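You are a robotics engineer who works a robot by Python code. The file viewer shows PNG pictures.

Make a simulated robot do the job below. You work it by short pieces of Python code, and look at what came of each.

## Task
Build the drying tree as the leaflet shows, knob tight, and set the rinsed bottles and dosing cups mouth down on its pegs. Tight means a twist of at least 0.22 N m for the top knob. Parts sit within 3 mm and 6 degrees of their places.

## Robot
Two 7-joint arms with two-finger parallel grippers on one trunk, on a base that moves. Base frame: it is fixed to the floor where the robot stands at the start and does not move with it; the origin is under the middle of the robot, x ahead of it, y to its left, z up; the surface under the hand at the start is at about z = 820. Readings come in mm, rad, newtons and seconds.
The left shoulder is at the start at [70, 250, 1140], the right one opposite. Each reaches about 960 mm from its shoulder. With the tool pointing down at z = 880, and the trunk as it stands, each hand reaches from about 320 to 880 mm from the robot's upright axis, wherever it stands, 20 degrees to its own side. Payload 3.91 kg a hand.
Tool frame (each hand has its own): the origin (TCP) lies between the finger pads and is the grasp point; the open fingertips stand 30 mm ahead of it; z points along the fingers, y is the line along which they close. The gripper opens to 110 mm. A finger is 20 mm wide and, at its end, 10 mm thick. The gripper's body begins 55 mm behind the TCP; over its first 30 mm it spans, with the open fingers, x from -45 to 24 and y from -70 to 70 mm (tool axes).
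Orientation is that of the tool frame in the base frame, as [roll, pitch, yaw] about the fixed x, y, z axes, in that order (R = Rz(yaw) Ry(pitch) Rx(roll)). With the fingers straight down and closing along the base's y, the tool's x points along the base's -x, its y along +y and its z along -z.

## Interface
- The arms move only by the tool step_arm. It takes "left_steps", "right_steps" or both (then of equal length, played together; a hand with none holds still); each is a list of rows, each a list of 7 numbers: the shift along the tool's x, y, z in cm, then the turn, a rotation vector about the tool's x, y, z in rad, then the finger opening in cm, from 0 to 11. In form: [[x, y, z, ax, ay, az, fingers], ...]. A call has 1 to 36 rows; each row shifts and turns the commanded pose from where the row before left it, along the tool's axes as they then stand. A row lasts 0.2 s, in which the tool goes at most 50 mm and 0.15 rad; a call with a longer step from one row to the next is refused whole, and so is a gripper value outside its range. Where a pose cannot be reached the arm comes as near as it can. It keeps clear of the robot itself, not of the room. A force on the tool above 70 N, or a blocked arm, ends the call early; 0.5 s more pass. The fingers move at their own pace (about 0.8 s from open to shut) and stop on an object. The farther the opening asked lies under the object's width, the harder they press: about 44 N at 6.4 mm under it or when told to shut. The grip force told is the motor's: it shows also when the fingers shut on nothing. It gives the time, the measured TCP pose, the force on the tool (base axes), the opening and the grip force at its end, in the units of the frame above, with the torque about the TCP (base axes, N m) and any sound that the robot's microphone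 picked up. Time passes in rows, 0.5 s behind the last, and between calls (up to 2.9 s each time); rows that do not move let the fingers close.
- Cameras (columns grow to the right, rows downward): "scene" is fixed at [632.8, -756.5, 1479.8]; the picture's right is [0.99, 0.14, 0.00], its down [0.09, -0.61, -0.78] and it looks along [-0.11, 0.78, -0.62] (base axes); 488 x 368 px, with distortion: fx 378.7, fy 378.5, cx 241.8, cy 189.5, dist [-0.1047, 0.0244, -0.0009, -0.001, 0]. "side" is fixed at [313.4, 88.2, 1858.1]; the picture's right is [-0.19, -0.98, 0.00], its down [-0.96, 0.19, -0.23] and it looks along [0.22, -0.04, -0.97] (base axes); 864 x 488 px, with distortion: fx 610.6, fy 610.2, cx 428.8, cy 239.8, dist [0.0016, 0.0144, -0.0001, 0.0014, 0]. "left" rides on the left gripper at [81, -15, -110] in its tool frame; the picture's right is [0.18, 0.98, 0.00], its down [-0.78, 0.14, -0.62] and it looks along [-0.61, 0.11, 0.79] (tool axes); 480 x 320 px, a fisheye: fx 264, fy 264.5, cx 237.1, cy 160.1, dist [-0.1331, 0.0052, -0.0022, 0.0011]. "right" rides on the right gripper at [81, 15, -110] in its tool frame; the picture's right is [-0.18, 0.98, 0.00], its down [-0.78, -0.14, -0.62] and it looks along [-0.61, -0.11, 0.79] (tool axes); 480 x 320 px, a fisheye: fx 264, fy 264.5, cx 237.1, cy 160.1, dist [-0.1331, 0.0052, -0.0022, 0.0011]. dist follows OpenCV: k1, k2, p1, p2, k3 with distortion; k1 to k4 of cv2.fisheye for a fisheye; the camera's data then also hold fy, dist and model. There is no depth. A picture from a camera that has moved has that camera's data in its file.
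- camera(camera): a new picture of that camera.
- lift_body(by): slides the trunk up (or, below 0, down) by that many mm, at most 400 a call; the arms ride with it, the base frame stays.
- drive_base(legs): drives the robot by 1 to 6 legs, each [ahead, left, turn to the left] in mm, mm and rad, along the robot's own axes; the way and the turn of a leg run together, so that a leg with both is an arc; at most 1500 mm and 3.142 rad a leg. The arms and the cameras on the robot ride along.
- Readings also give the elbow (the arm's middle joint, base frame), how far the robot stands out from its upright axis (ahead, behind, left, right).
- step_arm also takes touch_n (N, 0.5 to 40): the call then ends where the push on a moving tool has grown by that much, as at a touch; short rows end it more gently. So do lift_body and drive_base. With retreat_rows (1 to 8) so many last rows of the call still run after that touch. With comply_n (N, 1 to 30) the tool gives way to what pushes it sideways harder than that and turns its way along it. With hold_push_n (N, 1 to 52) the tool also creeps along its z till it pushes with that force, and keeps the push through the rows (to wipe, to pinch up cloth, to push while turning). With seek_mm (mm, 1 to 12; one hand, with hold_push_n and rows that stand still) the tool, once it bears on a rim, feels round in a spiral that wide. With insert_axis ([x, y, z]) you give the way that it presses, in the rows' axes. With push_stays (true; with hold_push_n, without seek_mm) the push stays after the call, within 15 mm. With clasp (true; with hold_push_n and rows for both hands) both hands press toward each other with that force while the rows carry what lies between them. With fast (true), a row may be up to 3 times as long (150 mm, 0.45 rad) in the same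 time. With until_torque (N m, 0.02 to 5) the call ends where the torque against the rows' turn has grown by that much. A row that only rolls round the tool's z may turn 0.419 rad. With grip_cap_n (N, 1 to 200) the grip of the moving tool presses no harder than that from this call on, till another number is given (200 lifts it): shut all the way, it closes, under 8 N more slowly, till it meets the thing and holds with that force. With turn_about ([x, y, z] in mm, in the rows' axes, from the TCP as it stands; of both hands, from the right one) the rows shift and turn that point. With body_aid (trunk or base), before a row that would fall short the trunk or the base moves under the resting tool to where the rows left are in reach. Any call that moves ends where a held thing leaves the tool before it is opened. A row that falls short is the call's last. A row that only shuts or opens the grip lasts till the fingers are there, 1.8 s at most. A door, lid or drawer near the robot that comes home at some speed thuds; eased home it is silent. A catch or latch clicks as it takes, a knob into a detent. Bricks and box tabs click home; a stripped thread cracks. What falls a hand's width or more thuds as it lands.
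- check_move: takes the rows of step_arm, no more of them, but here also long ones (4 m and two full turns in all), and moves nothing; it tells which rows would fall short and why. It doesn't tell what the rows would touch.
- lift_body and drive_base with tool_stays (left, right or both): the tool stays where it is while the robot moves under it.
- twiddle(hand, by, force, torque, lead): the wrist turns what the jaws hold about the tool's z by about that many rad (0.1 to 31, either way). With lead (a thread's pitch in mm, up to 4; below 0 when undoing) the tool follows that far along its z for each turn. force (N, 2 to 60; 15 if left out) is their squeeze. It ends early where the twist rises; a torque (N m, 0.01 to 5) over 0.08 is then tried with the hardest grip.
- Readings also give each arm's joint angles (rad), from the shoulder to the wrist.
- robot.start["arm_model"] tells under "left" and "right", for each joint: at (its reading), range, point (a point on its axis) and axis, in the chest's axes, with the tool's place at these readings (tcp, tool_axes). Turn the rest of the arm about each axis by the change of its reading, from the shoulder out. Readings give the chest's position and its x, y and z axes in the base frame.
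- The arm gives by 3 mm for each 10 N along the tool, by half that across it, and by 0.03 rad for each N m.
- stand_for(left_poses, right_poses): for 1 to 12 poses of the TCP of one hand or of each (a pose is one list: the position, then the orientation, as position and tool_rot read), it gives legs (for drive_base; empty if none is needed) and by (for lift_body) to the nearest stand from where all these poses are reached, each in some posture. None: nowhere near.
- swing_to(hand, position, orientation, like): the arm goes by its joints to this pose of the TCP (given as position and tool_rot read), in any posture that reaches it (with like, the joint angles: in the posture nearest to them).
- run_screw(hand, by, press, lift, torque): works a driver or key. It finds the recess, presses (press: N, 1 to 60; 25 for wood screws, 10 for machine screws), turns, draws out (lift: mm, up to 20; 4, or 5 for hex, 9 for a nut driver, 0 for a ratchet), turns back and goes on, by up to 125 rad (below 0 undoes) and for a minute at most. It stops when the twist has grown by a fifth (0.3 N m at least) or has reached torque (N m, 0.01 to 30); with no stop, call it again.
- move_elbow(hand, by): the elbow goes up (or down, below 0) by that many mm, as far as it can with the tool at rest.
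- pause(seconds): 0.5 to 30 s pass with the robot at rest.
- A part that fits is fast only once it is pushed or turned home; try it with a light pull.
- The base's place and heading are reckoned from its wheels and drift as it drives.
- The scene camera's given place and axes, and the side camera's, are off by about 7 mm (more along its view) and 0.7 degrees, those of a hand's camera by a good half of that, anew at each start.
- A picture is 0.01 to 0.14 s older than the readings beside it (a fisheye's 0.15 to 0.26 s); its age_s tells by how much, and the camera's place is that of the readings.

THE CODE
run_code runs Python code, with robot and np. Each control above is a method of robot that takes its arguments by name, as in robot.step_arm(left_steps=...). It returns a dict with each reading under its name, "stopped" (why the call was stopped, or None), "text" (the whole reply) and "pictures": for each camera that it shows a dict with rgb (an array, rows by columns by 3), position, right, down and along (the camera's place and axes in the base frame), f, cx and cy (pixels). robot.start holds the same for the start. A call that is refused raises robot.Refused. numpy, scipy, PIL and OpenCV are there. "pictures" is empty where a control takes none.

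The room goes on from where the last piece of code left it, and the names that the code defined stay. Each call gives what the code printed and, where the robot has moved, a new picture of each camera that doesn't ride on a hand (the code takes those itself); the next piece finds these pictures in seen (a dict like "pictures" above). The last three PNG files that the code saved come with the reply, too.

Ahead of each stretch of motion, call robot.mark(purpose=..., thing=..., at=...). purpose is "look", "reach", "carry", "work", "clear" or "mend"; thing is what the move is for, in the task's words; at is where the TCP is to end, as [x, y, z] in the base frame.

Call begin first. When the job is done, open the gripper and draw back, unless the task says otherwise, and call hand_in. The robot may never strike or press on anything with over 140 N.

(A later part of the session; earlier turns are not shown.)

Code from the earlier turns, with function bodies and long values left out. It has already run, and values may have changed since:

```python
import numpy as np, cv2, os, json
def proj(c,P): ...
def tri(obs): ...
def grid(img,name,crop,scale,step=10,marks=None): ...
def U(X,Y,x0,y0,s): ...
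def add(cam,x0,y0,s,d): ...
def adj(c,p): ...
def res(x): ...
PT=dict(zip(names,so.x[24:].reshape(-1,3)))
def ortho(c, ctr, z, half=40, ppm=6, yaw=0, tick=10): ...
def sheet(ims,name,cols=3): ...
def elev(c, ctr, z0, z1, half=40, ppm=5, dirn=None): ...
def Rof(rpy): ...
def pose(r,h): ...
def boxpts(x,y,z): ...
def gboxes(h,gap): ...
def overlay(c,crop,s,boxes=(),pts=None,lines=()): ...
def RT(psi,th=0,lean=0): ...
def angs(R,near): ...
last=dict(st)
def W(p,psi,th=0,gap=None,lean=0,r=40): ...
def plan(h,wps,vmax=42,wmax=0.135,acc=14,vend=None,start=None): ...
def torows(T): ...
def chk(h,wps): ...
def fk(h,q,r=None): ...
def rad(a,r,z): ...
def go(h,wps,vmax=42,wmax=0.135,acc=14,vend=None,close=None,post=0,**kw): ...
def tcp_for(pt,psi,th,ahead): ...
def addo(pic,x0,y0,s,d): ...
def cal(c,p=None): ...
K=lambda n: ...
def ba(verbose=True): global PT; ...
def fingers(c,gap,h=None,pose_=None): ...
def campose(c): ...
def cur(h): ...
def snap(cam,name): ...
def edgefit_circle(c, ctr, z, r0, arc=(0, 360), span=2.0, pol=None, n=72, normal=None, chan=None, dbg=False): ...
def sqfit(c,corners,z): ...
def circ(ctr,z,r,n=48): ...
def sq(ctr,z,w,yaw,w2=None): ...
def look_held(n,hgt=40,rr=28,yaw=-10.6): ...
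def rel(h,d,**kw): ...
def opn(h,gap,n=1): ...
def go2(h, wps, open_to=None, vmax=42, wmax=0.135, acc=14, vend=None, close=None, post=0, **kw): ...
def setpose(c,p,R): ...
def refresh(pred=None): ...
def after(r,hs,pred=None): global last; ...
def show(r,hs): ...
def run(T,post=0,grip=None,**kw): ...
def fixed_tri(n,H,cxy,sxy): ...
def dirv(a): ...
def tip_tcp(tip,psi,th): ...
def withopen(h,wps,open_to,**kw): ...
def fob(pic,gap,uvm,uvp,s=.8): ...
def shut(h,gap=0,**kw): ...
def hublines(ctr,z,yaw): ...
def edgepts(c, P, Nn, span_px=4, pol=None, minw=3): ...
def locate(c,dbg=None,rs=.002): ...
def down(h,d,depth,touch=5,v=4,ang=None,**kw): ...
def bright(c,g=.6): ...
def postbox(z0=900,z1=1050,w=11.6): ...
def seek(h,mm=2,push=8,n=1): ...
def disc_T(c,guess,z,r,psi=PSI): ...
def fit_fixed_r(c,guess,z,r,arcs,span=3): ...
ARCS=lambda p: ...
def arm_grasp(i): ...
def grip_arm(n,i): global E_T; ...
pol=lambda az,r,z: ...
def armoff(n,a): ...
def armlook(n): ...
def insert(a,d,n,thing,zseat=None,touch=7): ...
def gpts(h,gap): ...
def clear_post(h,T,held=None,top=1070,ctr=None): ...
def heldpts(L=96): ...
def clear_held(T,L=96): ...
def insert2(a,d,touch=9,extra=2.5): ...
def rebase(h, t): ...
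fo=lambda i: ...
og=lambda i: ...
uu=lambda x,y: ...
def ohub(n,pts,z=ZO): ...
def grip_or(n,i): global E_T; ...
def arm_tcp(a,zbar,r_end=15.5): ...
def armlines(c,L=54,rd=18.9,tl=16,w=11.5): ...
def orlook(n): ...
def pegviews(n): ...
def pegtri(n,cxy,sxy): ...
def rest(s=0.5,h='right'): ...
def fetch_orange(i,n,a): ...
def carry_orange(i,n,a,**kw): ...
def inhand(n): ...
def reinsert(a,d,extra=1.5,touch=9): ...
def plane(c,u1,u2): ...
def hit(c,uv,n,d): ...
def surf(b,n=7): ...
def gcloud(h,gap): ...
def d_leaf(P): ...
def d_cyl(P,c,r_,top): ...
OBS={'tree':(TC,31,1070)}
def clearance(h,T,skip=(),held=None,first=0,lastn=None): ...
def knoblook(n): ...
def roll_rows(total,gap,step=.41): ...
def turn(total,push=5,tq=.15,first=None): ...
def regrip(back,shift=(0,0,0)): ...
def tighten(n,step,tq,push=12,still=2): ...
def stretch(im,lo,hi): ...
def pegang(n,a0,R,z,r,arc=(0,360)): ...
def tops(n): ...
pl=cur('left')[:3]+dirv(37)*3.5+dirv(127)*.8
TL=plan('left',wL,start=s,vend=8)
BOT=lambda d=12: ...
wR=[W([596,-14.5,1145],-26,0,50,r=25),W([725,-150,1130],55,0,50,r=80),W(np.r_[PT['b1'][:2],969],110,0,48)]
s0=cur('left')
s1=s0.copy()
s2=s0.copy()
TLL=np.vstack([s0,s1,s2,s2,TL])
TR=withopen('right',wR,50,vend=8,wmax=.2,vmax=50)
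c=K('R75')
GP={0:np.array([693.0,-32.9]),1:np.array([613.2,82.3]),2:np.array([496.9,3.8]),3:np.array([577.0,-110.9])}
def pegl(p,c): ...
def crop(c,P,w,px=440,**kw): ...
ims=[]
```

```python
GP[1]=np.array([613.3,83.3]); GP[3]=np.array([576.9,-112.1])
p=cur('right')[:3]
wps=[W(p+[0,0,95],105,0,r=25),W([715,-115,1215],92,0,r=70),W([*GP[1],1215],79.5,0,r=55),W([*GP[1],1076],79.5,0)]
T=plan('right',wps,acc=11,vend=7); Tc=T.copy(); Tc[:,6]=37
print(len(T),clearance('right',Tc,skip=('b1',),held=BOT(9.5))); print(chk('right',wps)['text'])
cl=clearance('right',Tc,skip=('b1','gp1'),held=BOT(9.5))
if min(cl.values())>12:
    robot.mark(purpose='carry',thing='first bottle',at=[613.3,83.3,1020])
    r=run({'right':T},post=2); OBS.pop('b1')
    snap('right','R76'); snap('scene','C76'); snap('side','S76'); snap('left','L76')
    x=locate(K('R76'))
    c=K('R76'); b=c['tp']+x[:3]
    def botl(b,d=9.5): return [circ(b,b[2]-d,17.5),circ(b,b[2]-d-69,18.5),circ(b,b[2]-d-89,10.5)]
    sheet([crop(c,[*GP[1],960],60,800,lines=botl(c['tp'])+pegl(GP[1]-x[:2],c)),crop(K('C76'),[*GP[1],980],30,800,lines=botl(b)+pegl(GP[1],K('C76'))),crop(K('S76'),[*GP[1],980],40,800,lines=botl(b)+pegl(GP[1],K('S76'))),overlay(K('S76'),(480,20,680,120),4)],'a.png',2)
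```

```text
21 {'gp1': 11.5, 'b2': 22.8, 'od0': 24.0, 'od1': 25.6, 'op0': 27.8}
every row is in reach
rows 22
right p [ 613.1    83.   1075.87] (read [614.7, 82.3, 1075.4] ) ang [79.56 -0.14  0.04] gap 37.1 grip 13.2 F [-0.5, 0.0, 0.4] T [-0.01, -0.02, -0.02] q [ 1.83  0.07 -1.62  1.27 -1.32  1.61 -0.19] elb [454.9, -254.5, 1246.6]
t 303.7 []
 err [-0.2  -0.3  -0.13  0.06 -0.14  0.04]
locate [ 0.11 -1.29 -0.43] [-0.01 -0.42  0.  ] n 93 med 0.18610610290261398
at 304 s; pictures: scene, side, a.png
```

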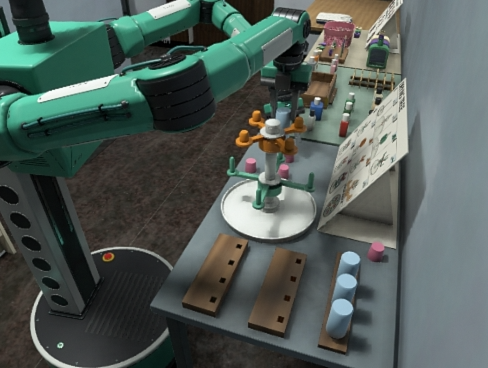

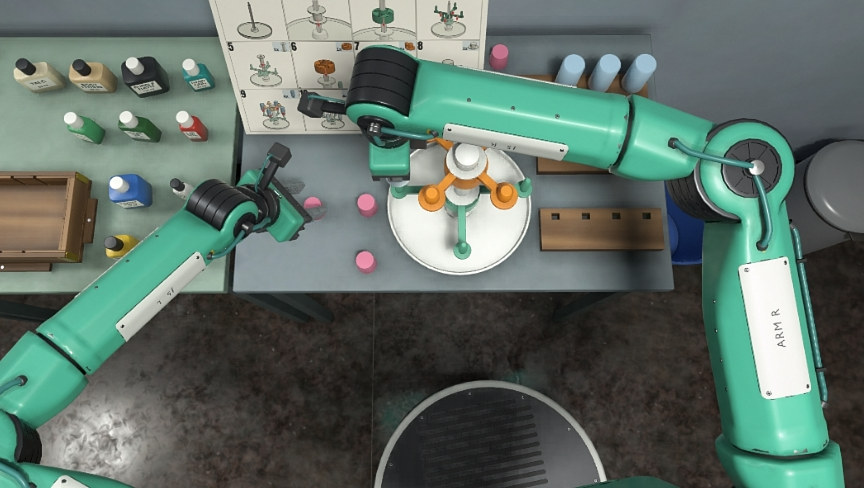

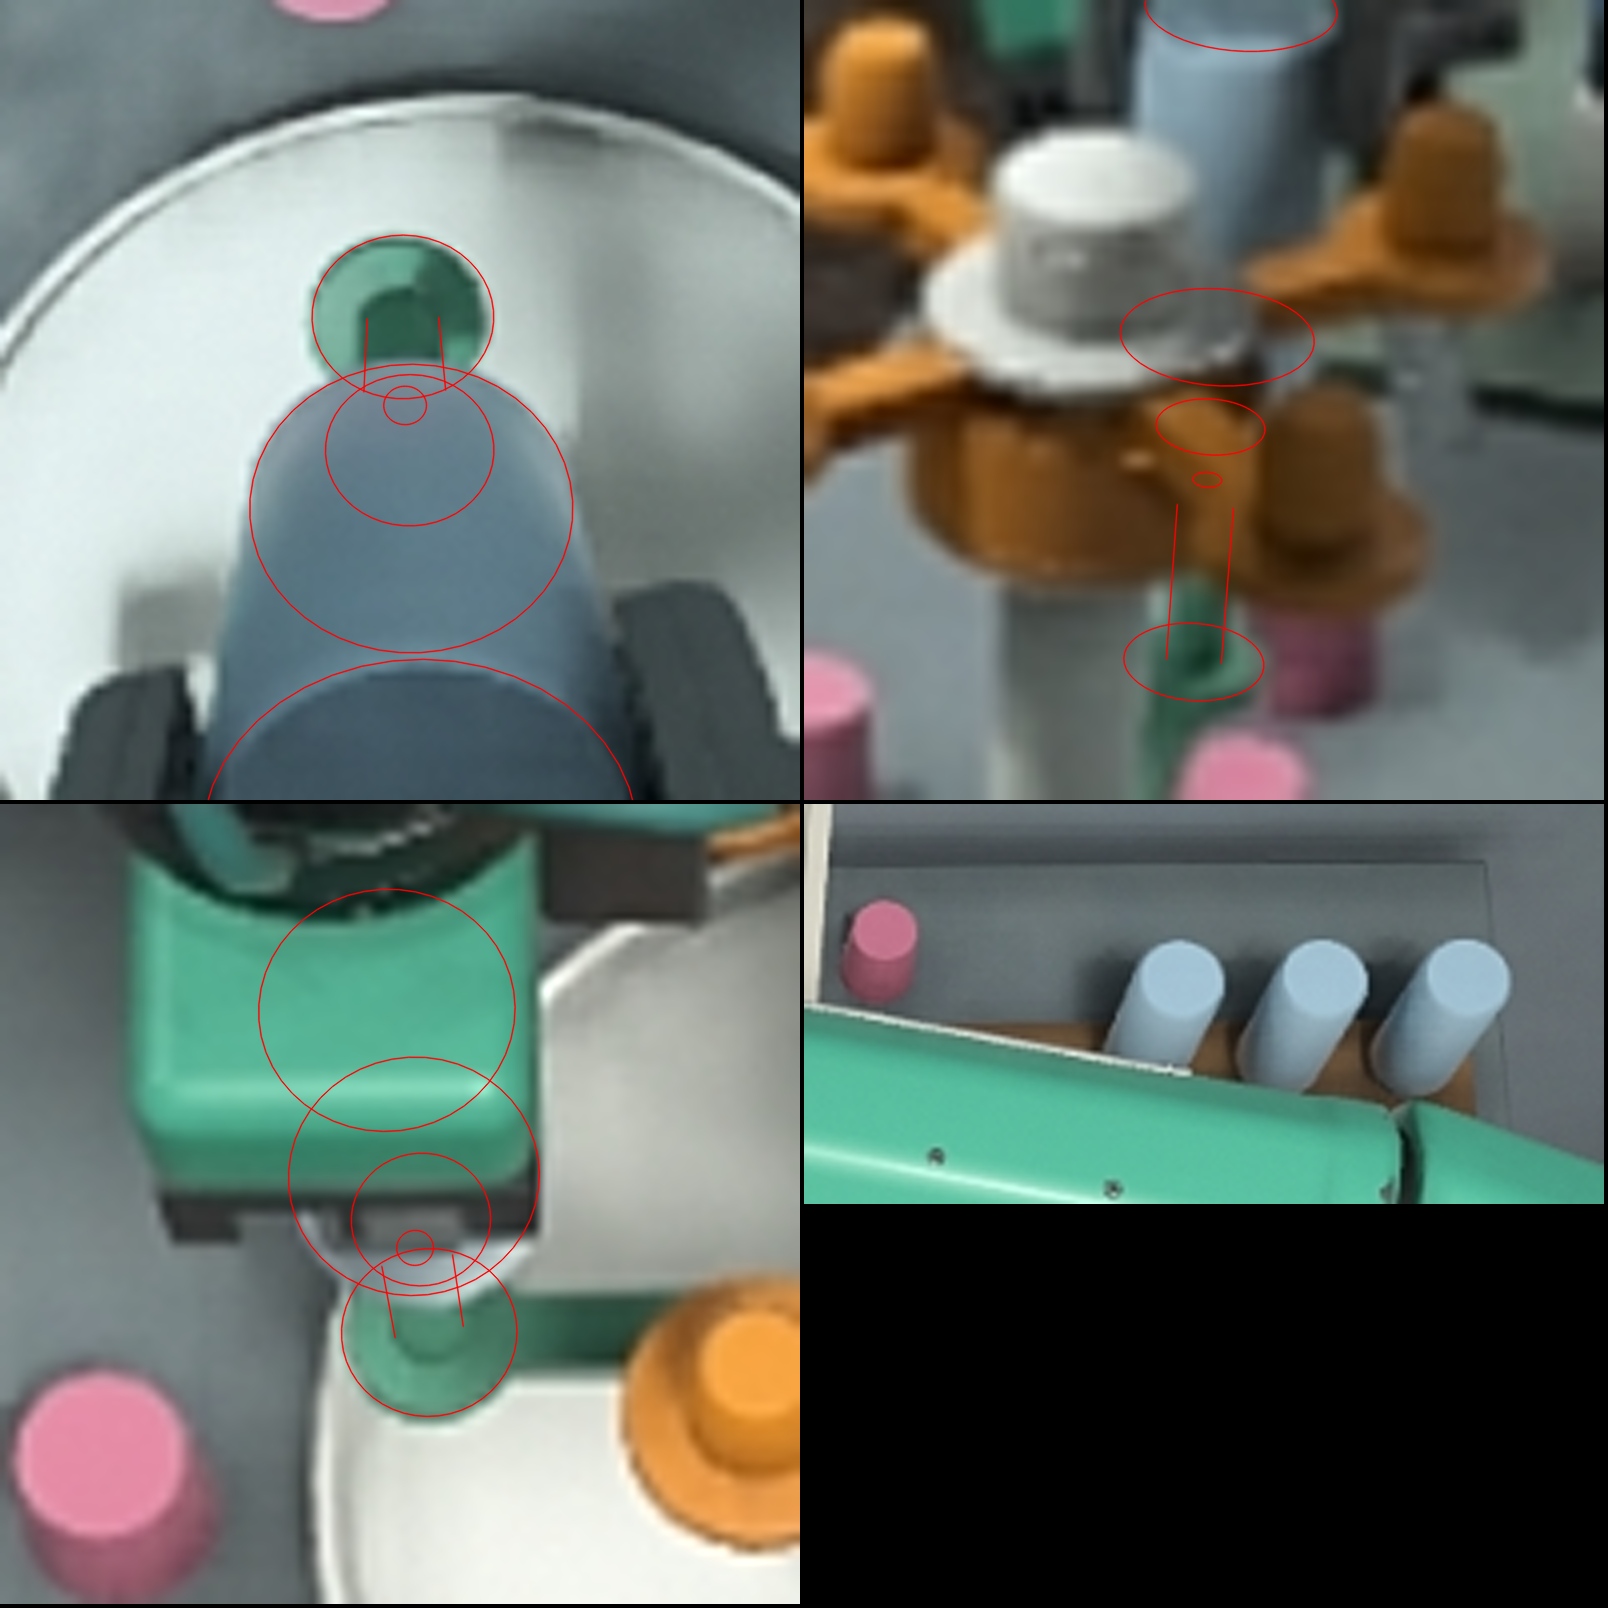

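```python
sheet([overlay(bright(K('C76'),.7),(315,230,395,300),10),overlay(K('L76'),(240,0,480,160),4,lines=botl(b)+pegl(GP[1],K('L76')))],'a.png',2)
```

```text
at 304 s; pictures: a.png
```

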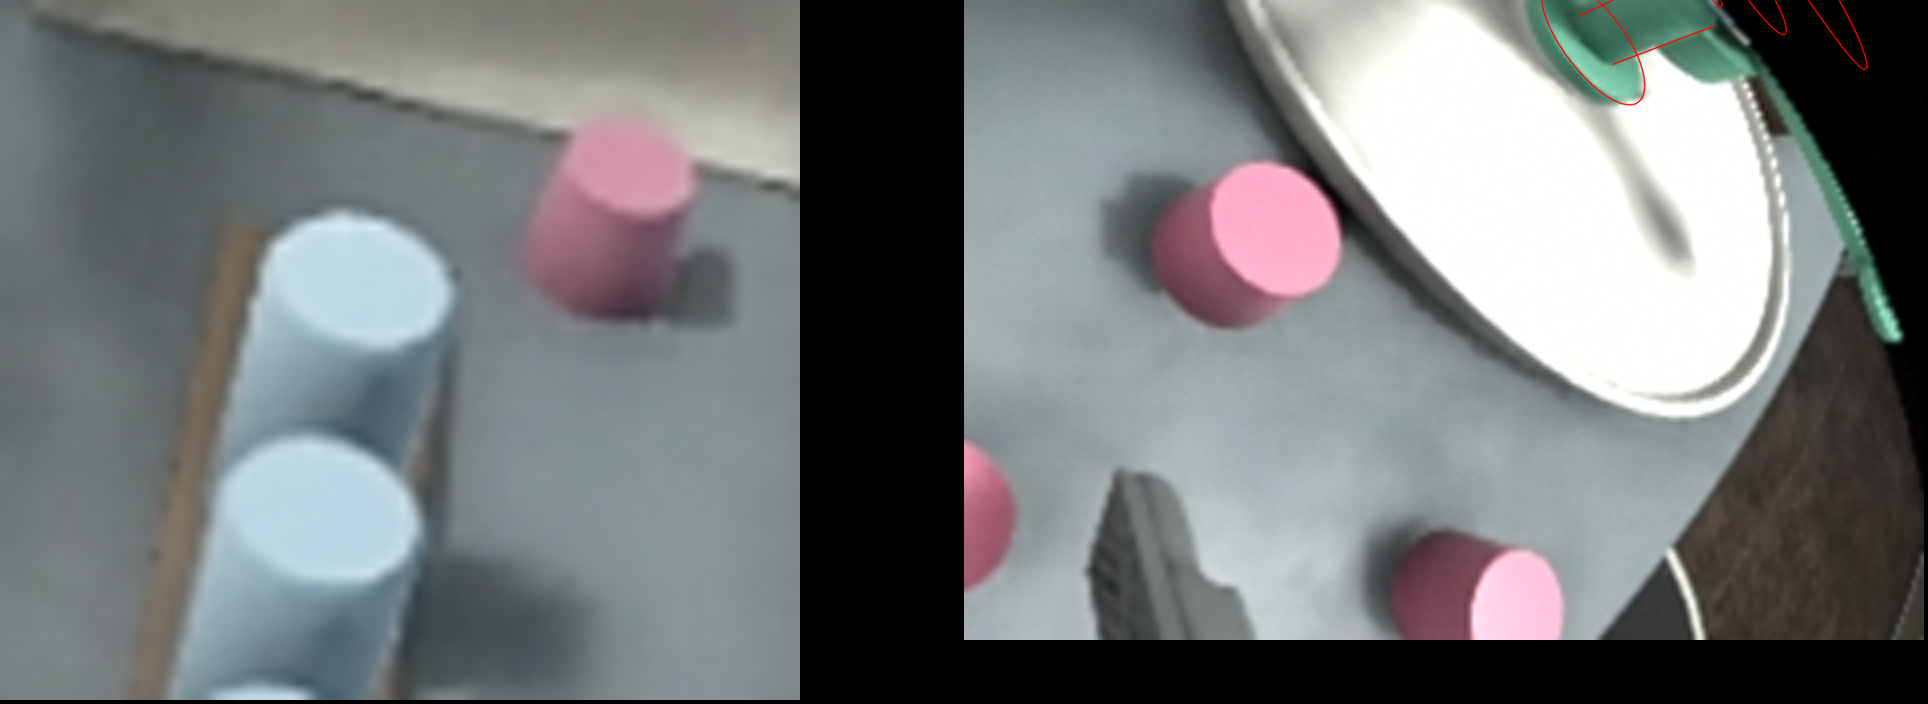

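```python
robot.mark(purpose='carry',thing='first bottle',at=[613,84,1020])
r=down('right',(-0.3,1.7),58,touch=3,v=5,ang=(79.5,0,0))
snap('right','R77'); snap('scene','C77'); snap('side','S77'); snap('left','L77')
c=K('R77'); b=c['tp']+x[:3]
sheet([crop(c,[*GP[1],940],60,600,lines=botl(c['tp'])+pegl(GP[1]-x[:2],c)),crop(K('C77'),[*GP[1],960],30,600,lines=botl(b)+pegl(GP[1],K('C77'))),overlay(K('L77'),(330,0,450,100),6)],'a.png',3)
```

```text
rows 12
right p [ 610.69   84.11 1029.54] (read [611.1, 85.6, 1030.0] ) ang [79.73  0.28 -0.26] gap 37.1 grip 12.9 F [-0.2, 0.2, 1.4] T [0.02, -0.01, -0.02] q [ 1.77  0.07 -1.65  1.31 -1.36  1.55 -0.16] elb [463.4, -260.0, 1223.5]
t 306.5 ["stopped in row 11 (right hand): the force on the tool changed by as much as was asked; the commanded pose now lies on the row's line, as far along as the tool got"]
 err [-2.12 -0.59 11.67  0.23  0.28 -0.26]
at 307 s; pictures: scene, side
```

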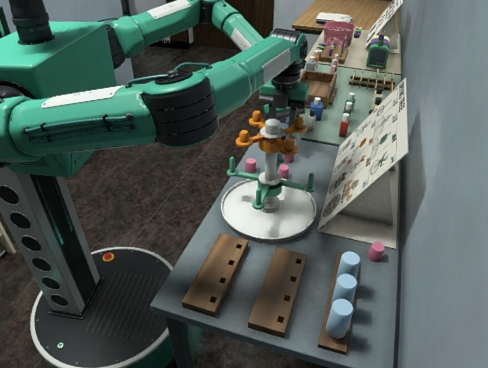

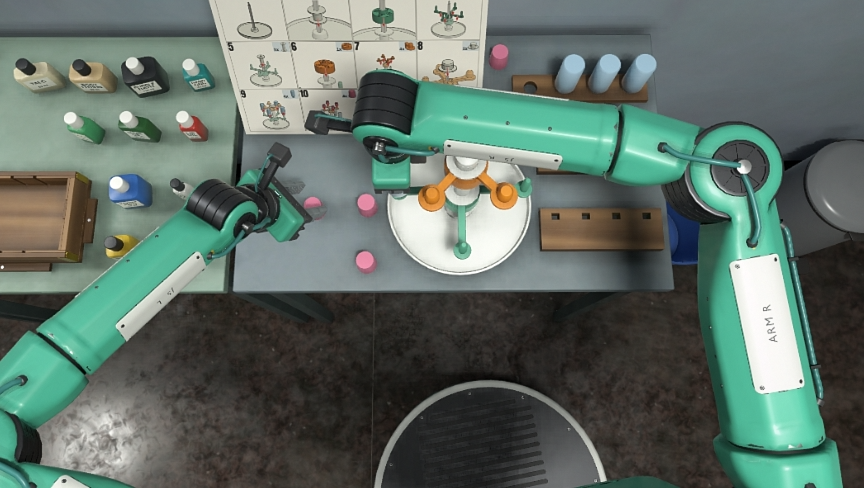

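```python
def botl(b,d=9.5): return [circ(b,b[2]-d,17.5),circ(b,b[2]-d-69,18.5),circ(b,b[2]-d-99,10.5)]
x=locate(K('R77')); b=c['tp']+x[:3]
sheet([crop(c,[*GP[1],940],60,600,lines=botl(c['tp'])+pegl(GP[1]-x[:2],c)),crop(K('C77'),[*GP[1],960],30,600,lines=botl(b)+pegl(GP[1],K('C77'))),overlay(K('L77'),(350,0,450,70),6),overlay(K('L76'),(350,0,450,70),6)],'a.png',2)
```

```text
locate [-0.56  0.4   1.22] [ 0.01 -0.55 -0.  ] n 69 med 0.17081139208462476
at 307 s; pictures: a.png
```

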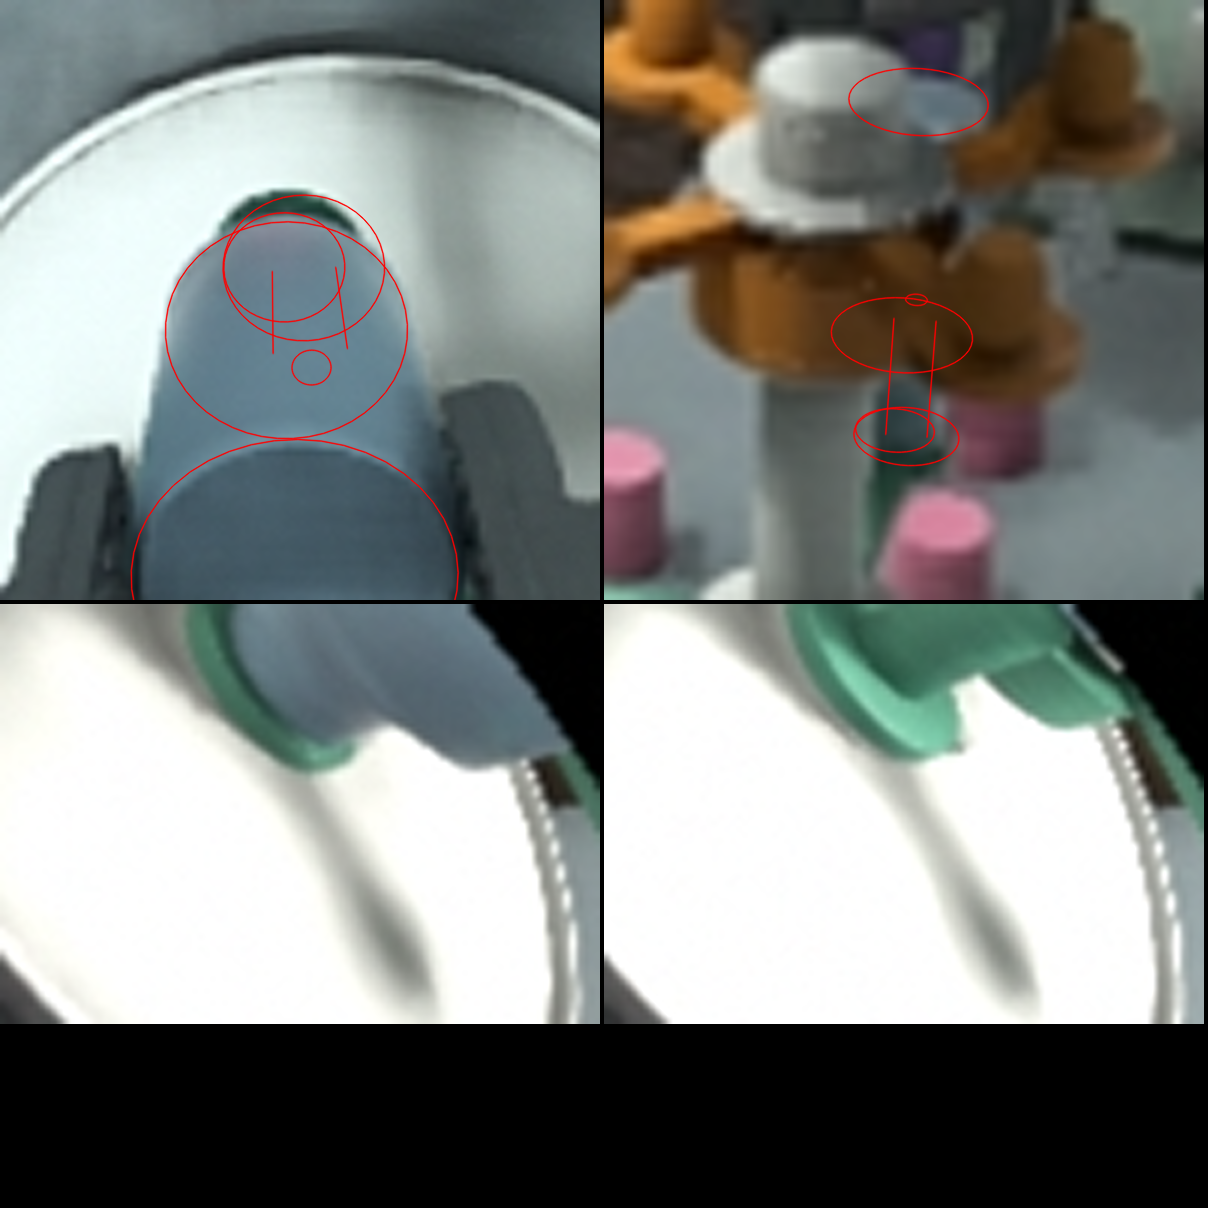

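```python
BOT=lambda d=9.5: np.vstack([circ((0,0),d+z,r_,16) for z,r_ in ((0,18.5),(20,18.5),(45,18.5),(69,18.5),(85,11),(99,11))])
def release_path(h,shift,wps,open_to=50,**kw):
    s0=cur(h); s1=s0.copy(); s1[:3]+=shift; s2=s1.copy(); s2[6]=open_to
    pre=[s0,s1,s1] if np.linalg.norm(shift)>.7 else [s0]
    return np.vstack(pre+[s2,plan(h,wps,start=s2,**kw)])
OBS['gp1']=(np.r_[GP[1],0],19,1021)
p=cur('right')[:3]+[2.4,-.6,0]
wps=[W(p+[0,0,125],79.5,0,50,r=45),W([715,-130,1150],105,0,50,r=90),W(np.r_[PT['b2'][:2]+[-1,0],965],120,0,48)]
T=release_path('right',np.array([2.4,-.6,0]),wps,vend=8,vmax=46); cl=clearance('right',T,first=4); print(len(T),cl)
print(clearance('right',T,first=4,skip=('gp1',)))
if min(clearance('right',T,first=4,skip=('gp1',)).values())>10:
    robot.mark(purpose='reach',thing='second bottle',at=[775,-244.5,965])
    r=run({'right':T},post=2)
    snap('right','R78'); snap('scene','C78'); snap('side','S78'); snap('left','L78')
    c=K('R78'); m=edgefit_circle(c,PT['b2'],919.3,17.3,span=4); print(m)
    s=K('S78'); print('placed top',edgefit_circle(s,GP[1],1020.5,17.3,span=4))
    bb=np.r_[GP[1],1030]
    sheet([crop(c,PT['b2'],60,600,lines=[circ(m[0],919.3,17.3)]),crop(s,[*GP[1],980],30,600,lines=botl(bb)),overlay(K('L78'),(350,0,450,70),6),crop(K('C78'),[*GP[1],980],30,600,lines=botl(bb))],'a.png',2)
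```

```text
22 {'gp1': 5.8, 'b2': 15.7, 'od0': 17.5, 'op0': 17.7, 'op1': 17.7}
{'b2': 15.7, 'od0': 17.5, 'op0': 17.7, 'op1': 17.7, 'od1': 18.2}
rows 23
right p [ 775.91 -243.42  965.39] (read [775.0, -242.0, 964.2] ) ang [119.91   0.12   0.07] gap 48.3 grip 0.0 F [-0.8, -0.5, 0.8] T [-0.01, -0.02, -0.03] q [ 1.62  0.45 -1.64  0.96 -1.5   1.55 -1.58] elb [440.1, -407.7, 1161.0]
t 312.4 []
 err [ 0.8   1.17  0.39 -0.09  0.12  0.07]
(array([ 777.04, -244.94]), np.float64(17.252503770227843), np.float64(0.2033353788488128), np.int64(53))
placed top (array([613.91,  84.38]), np.float64(17.455304109556206), np.float64(0.29874804836830826), np.int64(64))
at 312 s; pictures: scene, side, a.png
```

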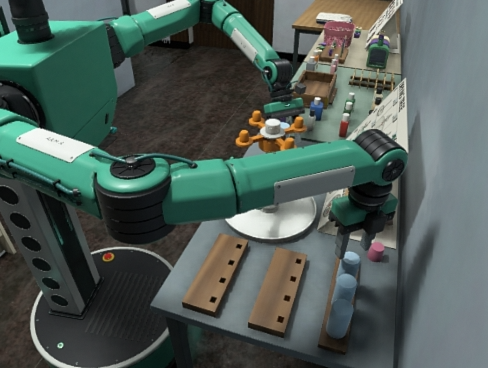

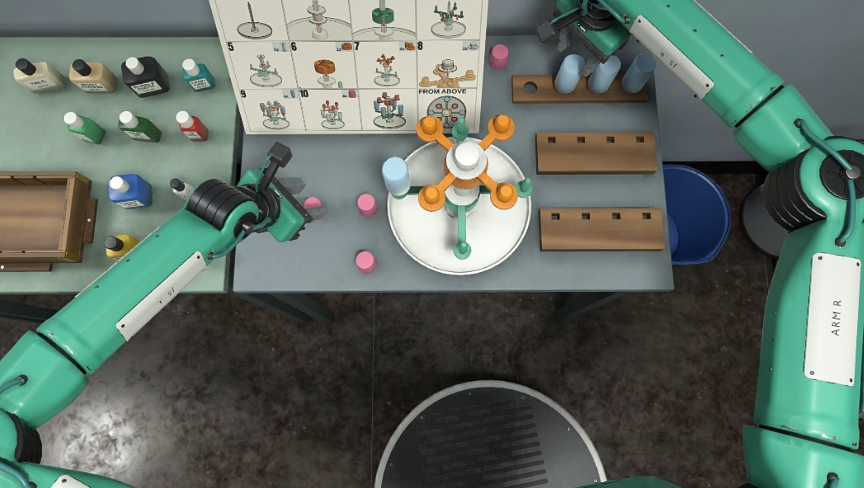

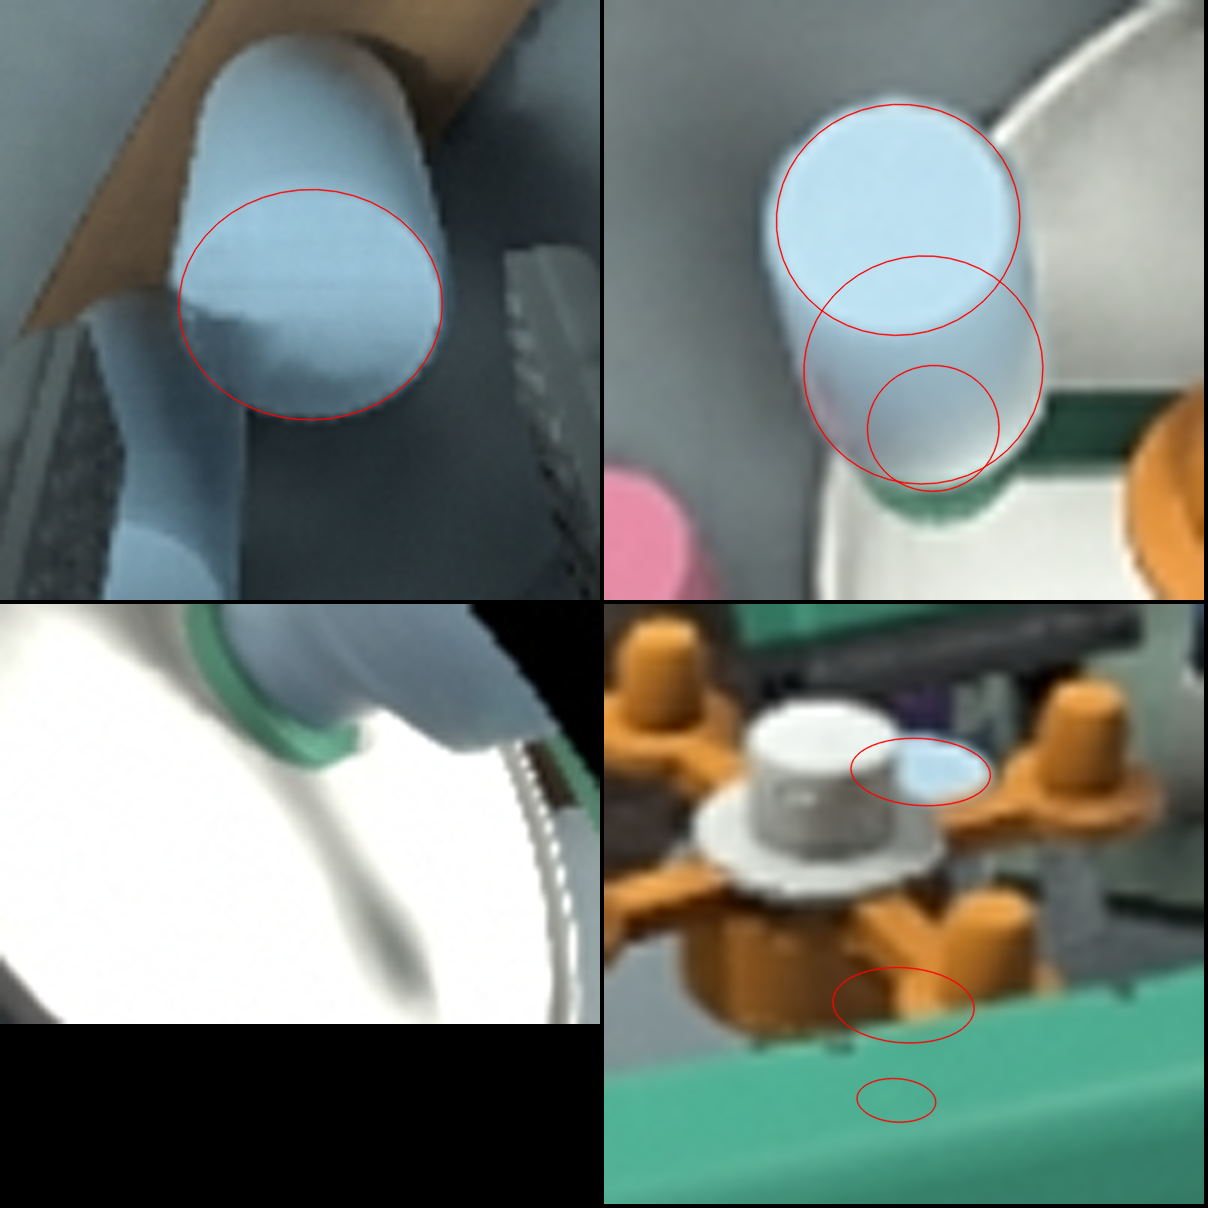

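```python
def grab_bottle(name,m,psi,n):
    robot.mark(purpose='reach',thing=name,at=[float(m[0]),float(m[1]),929.5])
    r=go('right',[W([*m,950],psi,0,48,r=10),W([*m,929.5],psi,0,46)],vend=6,close=20,grip_cap_n=16)
    c=snap('right','R%d'%n); c=K('R%d'%n); e=edgefit_circle(c,c['tp'],919.3,17.3,span=3); off=c['tR'].T@(np.r_[e[0],919.3]-c['tp']); print('in hand',off,e[1:])
    return off
def hoverlook(i,n,d=9.5):
    snap('right','R%d'%n); snap('scene','C%d'%n); snap('side','S%d'%n)
    c=K('R%d'%n); x=locate(c); b=c['tp']+x[:3]; print('true tcp',b,'peg',GP[i])
    sheet([crop(c,[*GP[i],955],60,640,lines=botl(c['tp'],d)+pegl(GP[i]-x[:2],c)),crop(K('C%d'%n),[*GP[i],975],26,640,lines=botl(b,d)+pegl(GP[i],K('C%d'%n))),crop(K('S%d'%n),[*GP[i],975],30,640,lines=botl(b,d)+pegl(GP[i],K('S%d'%n)))],'a.png',3)
    return x
off=grab_bottle('second bottle',m[0],120,79)
if 35<last['right_finger_gap']<39 and last['right_gripper_force']>8:
    p=cur('right')[:3]; OBS.pop('b2')
    wps=[W(p+[0,0,125],120,0,r=70),W([470,-140,1095],160,0,r=90),W([*GP[2],1095],169.5,0,r=8),W([*GP[2],1082],169.5,0)]
    T=plan('right',wps,acc=11,vend=7); Tc=T.copy(); Tc[:,6]=37
    cl=clearance('right',Tc,skip=('gp2',),held=BOT()); print(len(T),cl); ck=chk('right',wps)['text']; print(ck)
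    if min(cl.values())>12 and 'every row' in ck:
        robot.mark(purpose='carry',thing='second bottle',at=[497,4,1030])
        r=run({'right':T},post=2); x=hoverlook(2,80)
```

```text
rows 5
right p [ 777.8  -245.12  929.99] (read [777.9, -244.8, 930.1] ) ang [119.96  -0.1   -0.01] gap 36.3 grip 13.0 F [0.5, 0.6, 1.3] T [-0.03, -0.03, -0.02] q [ 1.57  0.45 -1.65  0.95 -1.52  1.51 -1.59] elb [437.6, -407.6, 1145.5]
t 315.3 []
 err [ 0.75 -0.18  0.49 -0.04 -0.1  -0.01]
in hand [ 1.71  0.44 10.69] (np.float64(16.82997598922379), np.float64(0.26680767495244595), np.int64(69))
19 {'od2': 11.7, 'b3': 16.9, 'op2': 20.7, 'od1': 24.1, 'op1': 28.8}
every row is in reach
at 315 s; pictures: scene, side
```

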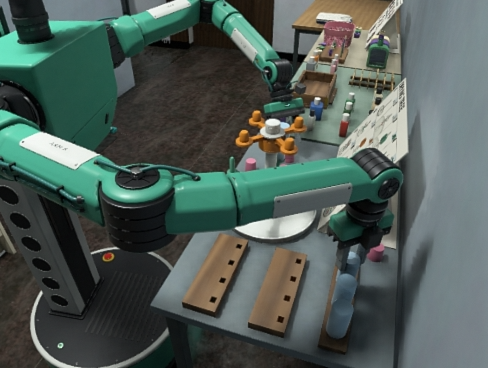

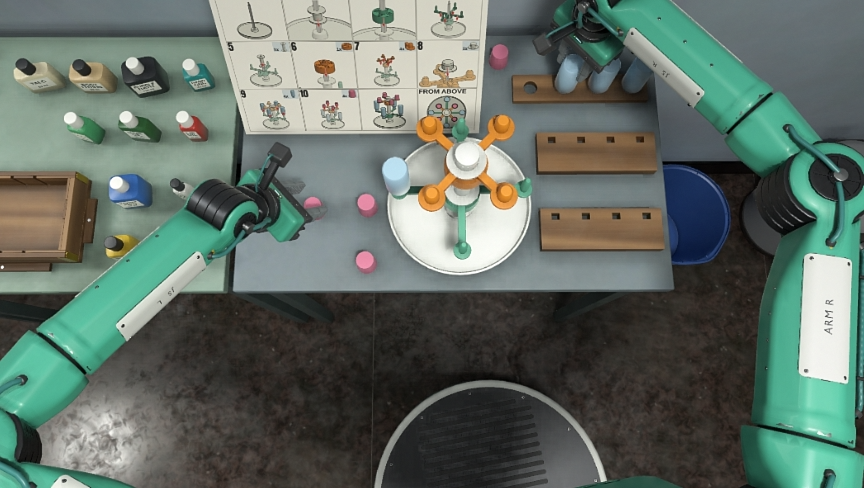

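```python
p=cur('right')[:3]; g=GP[2]-dirv(169.5)[:2]*1.0
wps=[W(p+[0,0,125],120,0,r=70),W([500,-175,1098],155,0,r=90),W([468,-40,1098],169.5,0,r=35),W([*g,1095],169.5,0,r=10),W([*g,1083],169.5,0)]
T=plan('right',wps,acc=11,vend=7); Tc=T.copy(); Tc[:,6]=37
cl=clearance('right',Tc,skip=('gp2',),held=BOT(10.5)); print(len(T),cl); ck=chk('right',wps)['text']; print(ck)
if min(cl.values())>12 and 'every row' in ck:
    robot.mark(purpose='carry',thing='second bottle',at=[497,4,1030])
    r=run({'right':T},post=2); x=hoverlook(2,80,10.5)
```

```text
20 {'b3': 16.9, 'od1': 23.2, 'od2': 23.3, 'op1': 28.2, 'op2': 29.1}
every row is in reach
rows 21
right p [ 498.17    3.23 1083.07] (read [498.5, 5.1, 1082.8] ) ang [169.52  -0.13  -0.05] gap 36.0 grip 12.9 F [-0.4, -0.2, 0.1] T [0.01, 0.0, 0.0] q [ 1.82  0.34 -1.51  1.81 -1.31  1.65 -1.47] elb [440.9, -364.8, 1240.5]
t 320.3 []
 err [ 0.29 -0.39  0.07  0.02 -0.13 -0.05]
locate [-0.02  2.29  0.72] [ 0.01 -0.02  0.  ] n 90 med 0.1967028210317179
true tcp [ 498.16    5.51 1083.79] peg [496.9   3.8]
at 320 s; pictures: scene, side, a.png
```

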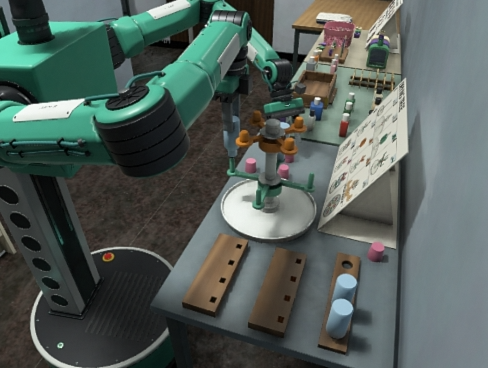

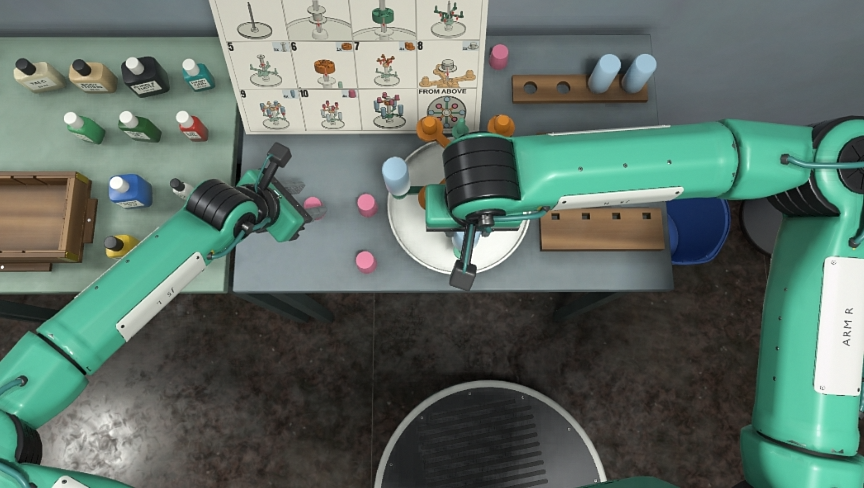

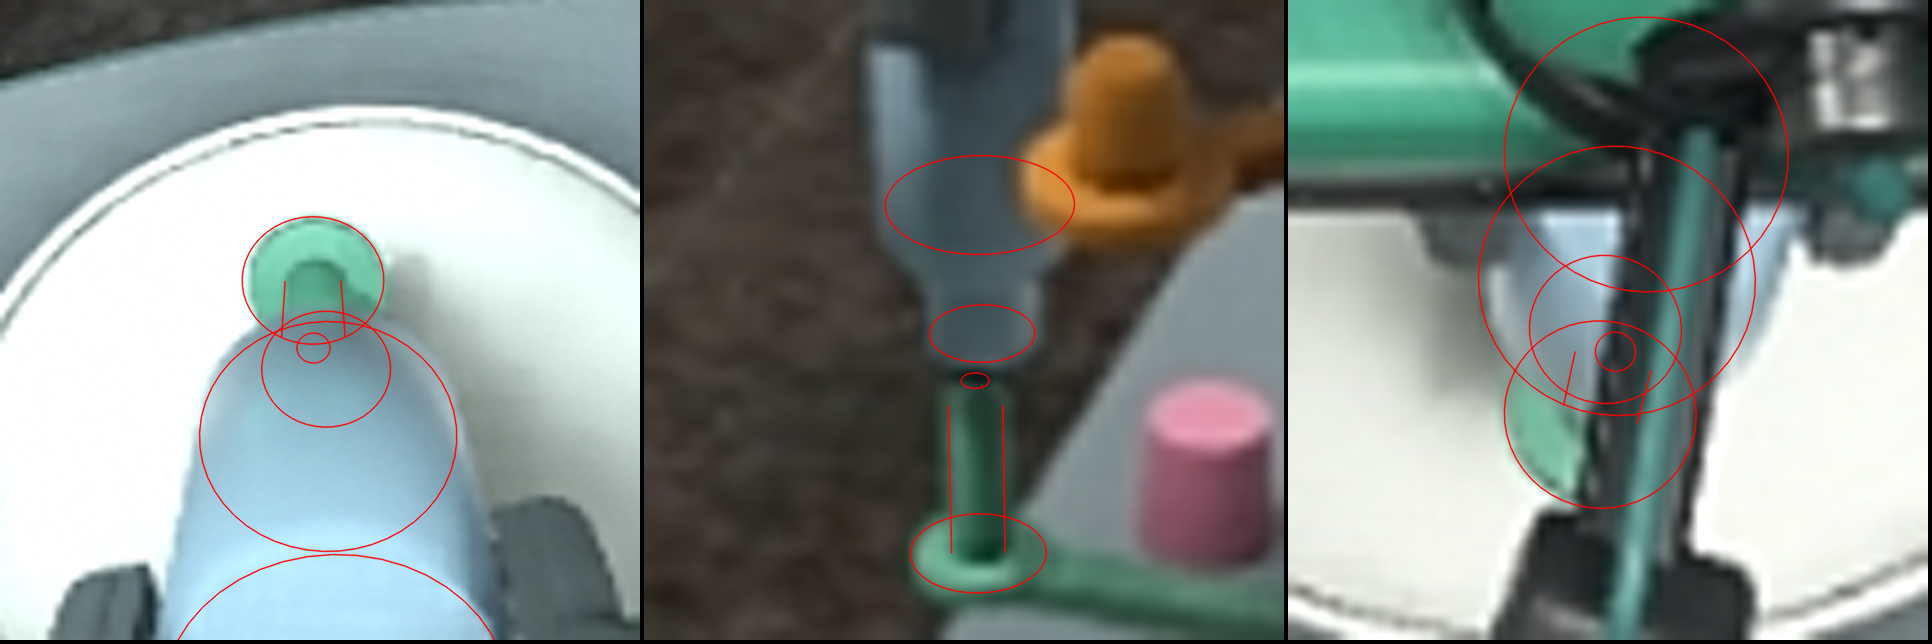

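```python
robot.mark(purpose='carry',thing='second bottle',at=[497,4,1031])
r=down('right',(-1.3,-1.9),56,touch=3,v=5,ang=(169.5,0,0)); x=hoverlook(2,81,10.5)
```

```text
rows 12
right p [ 497.15    1.5  1031.53] (read [496.0, 0.4, 1031.7] ) ang [169.56  -0.01   0.03] gap 36.0 grip 13.3 F [0.3, -0.1, 1.1] T [0.02, -0.04, 0.01] q [ 1.76  0.35 -1.57  1.85 -1.38  1.58 -1.46] elb [445.5, -367.0, 1216.0]
t 323.4 ["stopped in row 12 (right hand): the force on the tool changed by as much as was asked; the commanded pose now lies on the row's line, as far along as the tool got"]
 err [ 0.28  0.18  4.45  0.06 -0.01  0.03]
locate [-1.08 -0.44  0.45] [ 0.02  0.03 -0.  ] n 82 med 0.19224606906120734
true tcp [ 496.07    1.06 1031.97] peg [496.9   3.8]
at 323 s; pictures: scene, side, a.png
```

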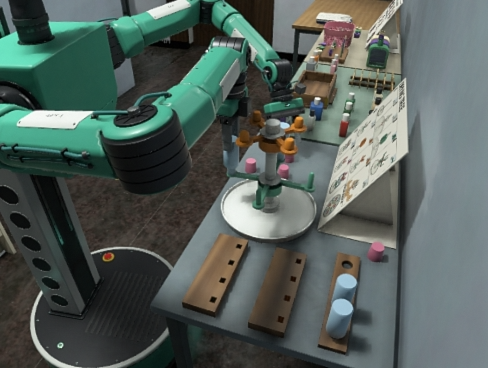

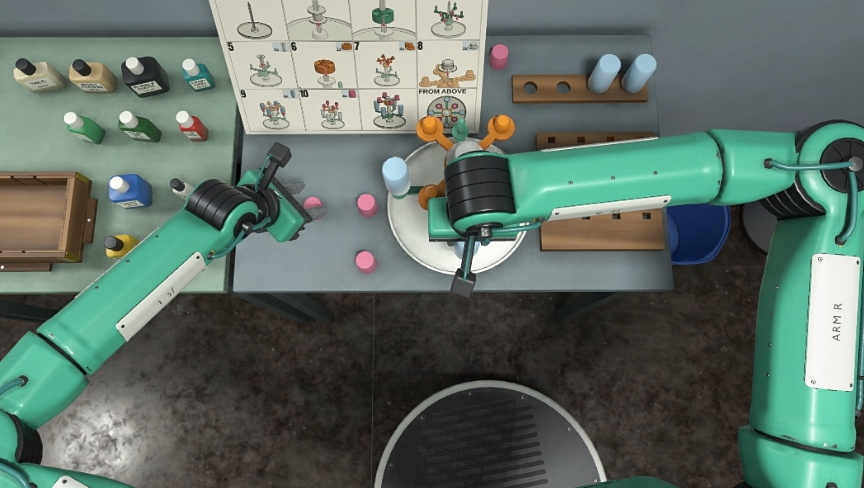

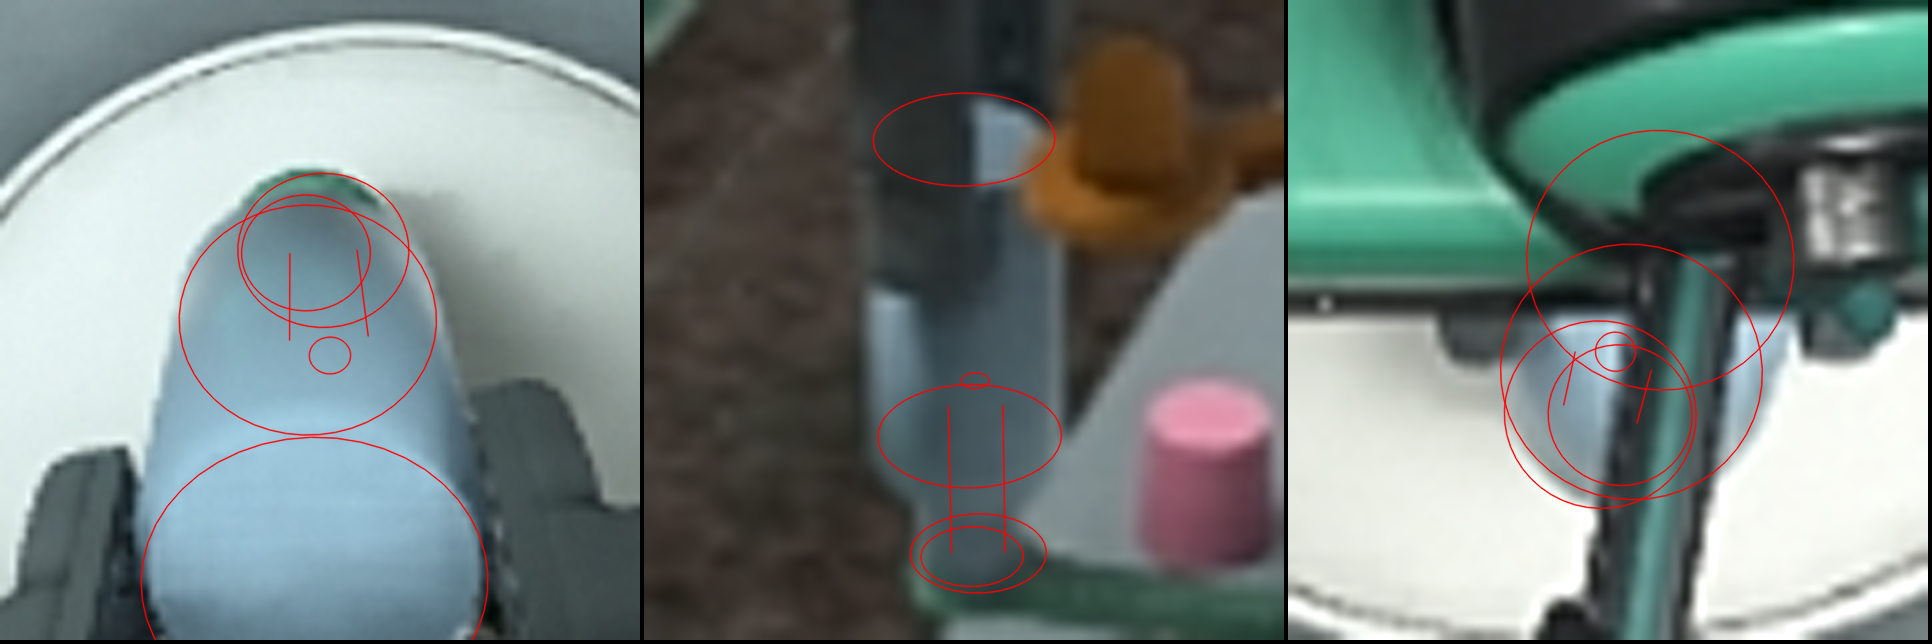

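```python
OBS['gp2']=(np.r_[GP[2],0],19,1021)
sh=np.array([.9,2.0,0]); p=cur('right')[:3]+sh
wps=[W(p+[0,0,120],169.5,0,50,r=50),W([690,-235,1110],115,0,50,r=110),W(np.r_[PT['b3'][:2],965],95,0,48)]
T=release_path('right',sh,wps,vend=8,vmax=46); cl=clearance('right',T,first=4,skip=('gp2',)); print(len(T),cl,clearance('right',T,first=4))
if min(cl.values())>10:
    robot.mark(purpose='reach',thing='third bottle',at=[765,-303,965])
    r=run({'right':T},post=2)
    snap('right','R82'); snap('scene','C82'); snap('side','S82')
    c=K('R82'); m=edgefit_circle(c,PT['b3'],919.3,17.3,span=4); print(m)
    s=K('S82'); print('placed top',edgefit_circle(s,GP[2],1020.5,17.3,span=4))
    bb=np.r_[GP[2],1030]
    sheet([crop(c,PT['b3'],60,600,lines=[circ(m[0],919.3,17.3)]),crop(s,[*GP[2],980],30,600,lines=botl(bb)),crop(K('C82'),[*GP[2],980],30,600,lines=botl(bb))],'a.png',3)
```

```text
22 {'b3': 16.0, 'od1': 16.1, 'od2': 17.1, 'op1': 18.0, 'op2': 18.5} {'gp2': 5.9, 'b3': 16.0, 'od1': 16.1, 'od2': 17.1, 'op1': 18.0}
rows 23
right p [ 761.2  -303.66  963.04] (read [761.1, -302.8, 962.0] ) ang [94.98 -0.25 -0.03] gap 48.1 grip 0.0 F [-1.6, -0.3, 0.1] T [0.02, 0.0, 0.0] q [ 1.65  0.57 -1.7   1.04 -1.48  1.53 -1.2 ] elb [416.0, -449.3, 1166.1]
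t 328.8 []
 err [-4.06 -0.48 -1.96 -0.02 -0.25 -0.03]
(array([ 764.77, -304.21]), np.float64(17.344827511682155), np.float64(0.40055931652182153), np.int64(65))
placed top (array([494.7 ,   3.44]), np.float64(17.105915601133265), np.float64(0.2008776133270196), np.int64(72))
at 329 s; pictures: scene, side, a.png
```

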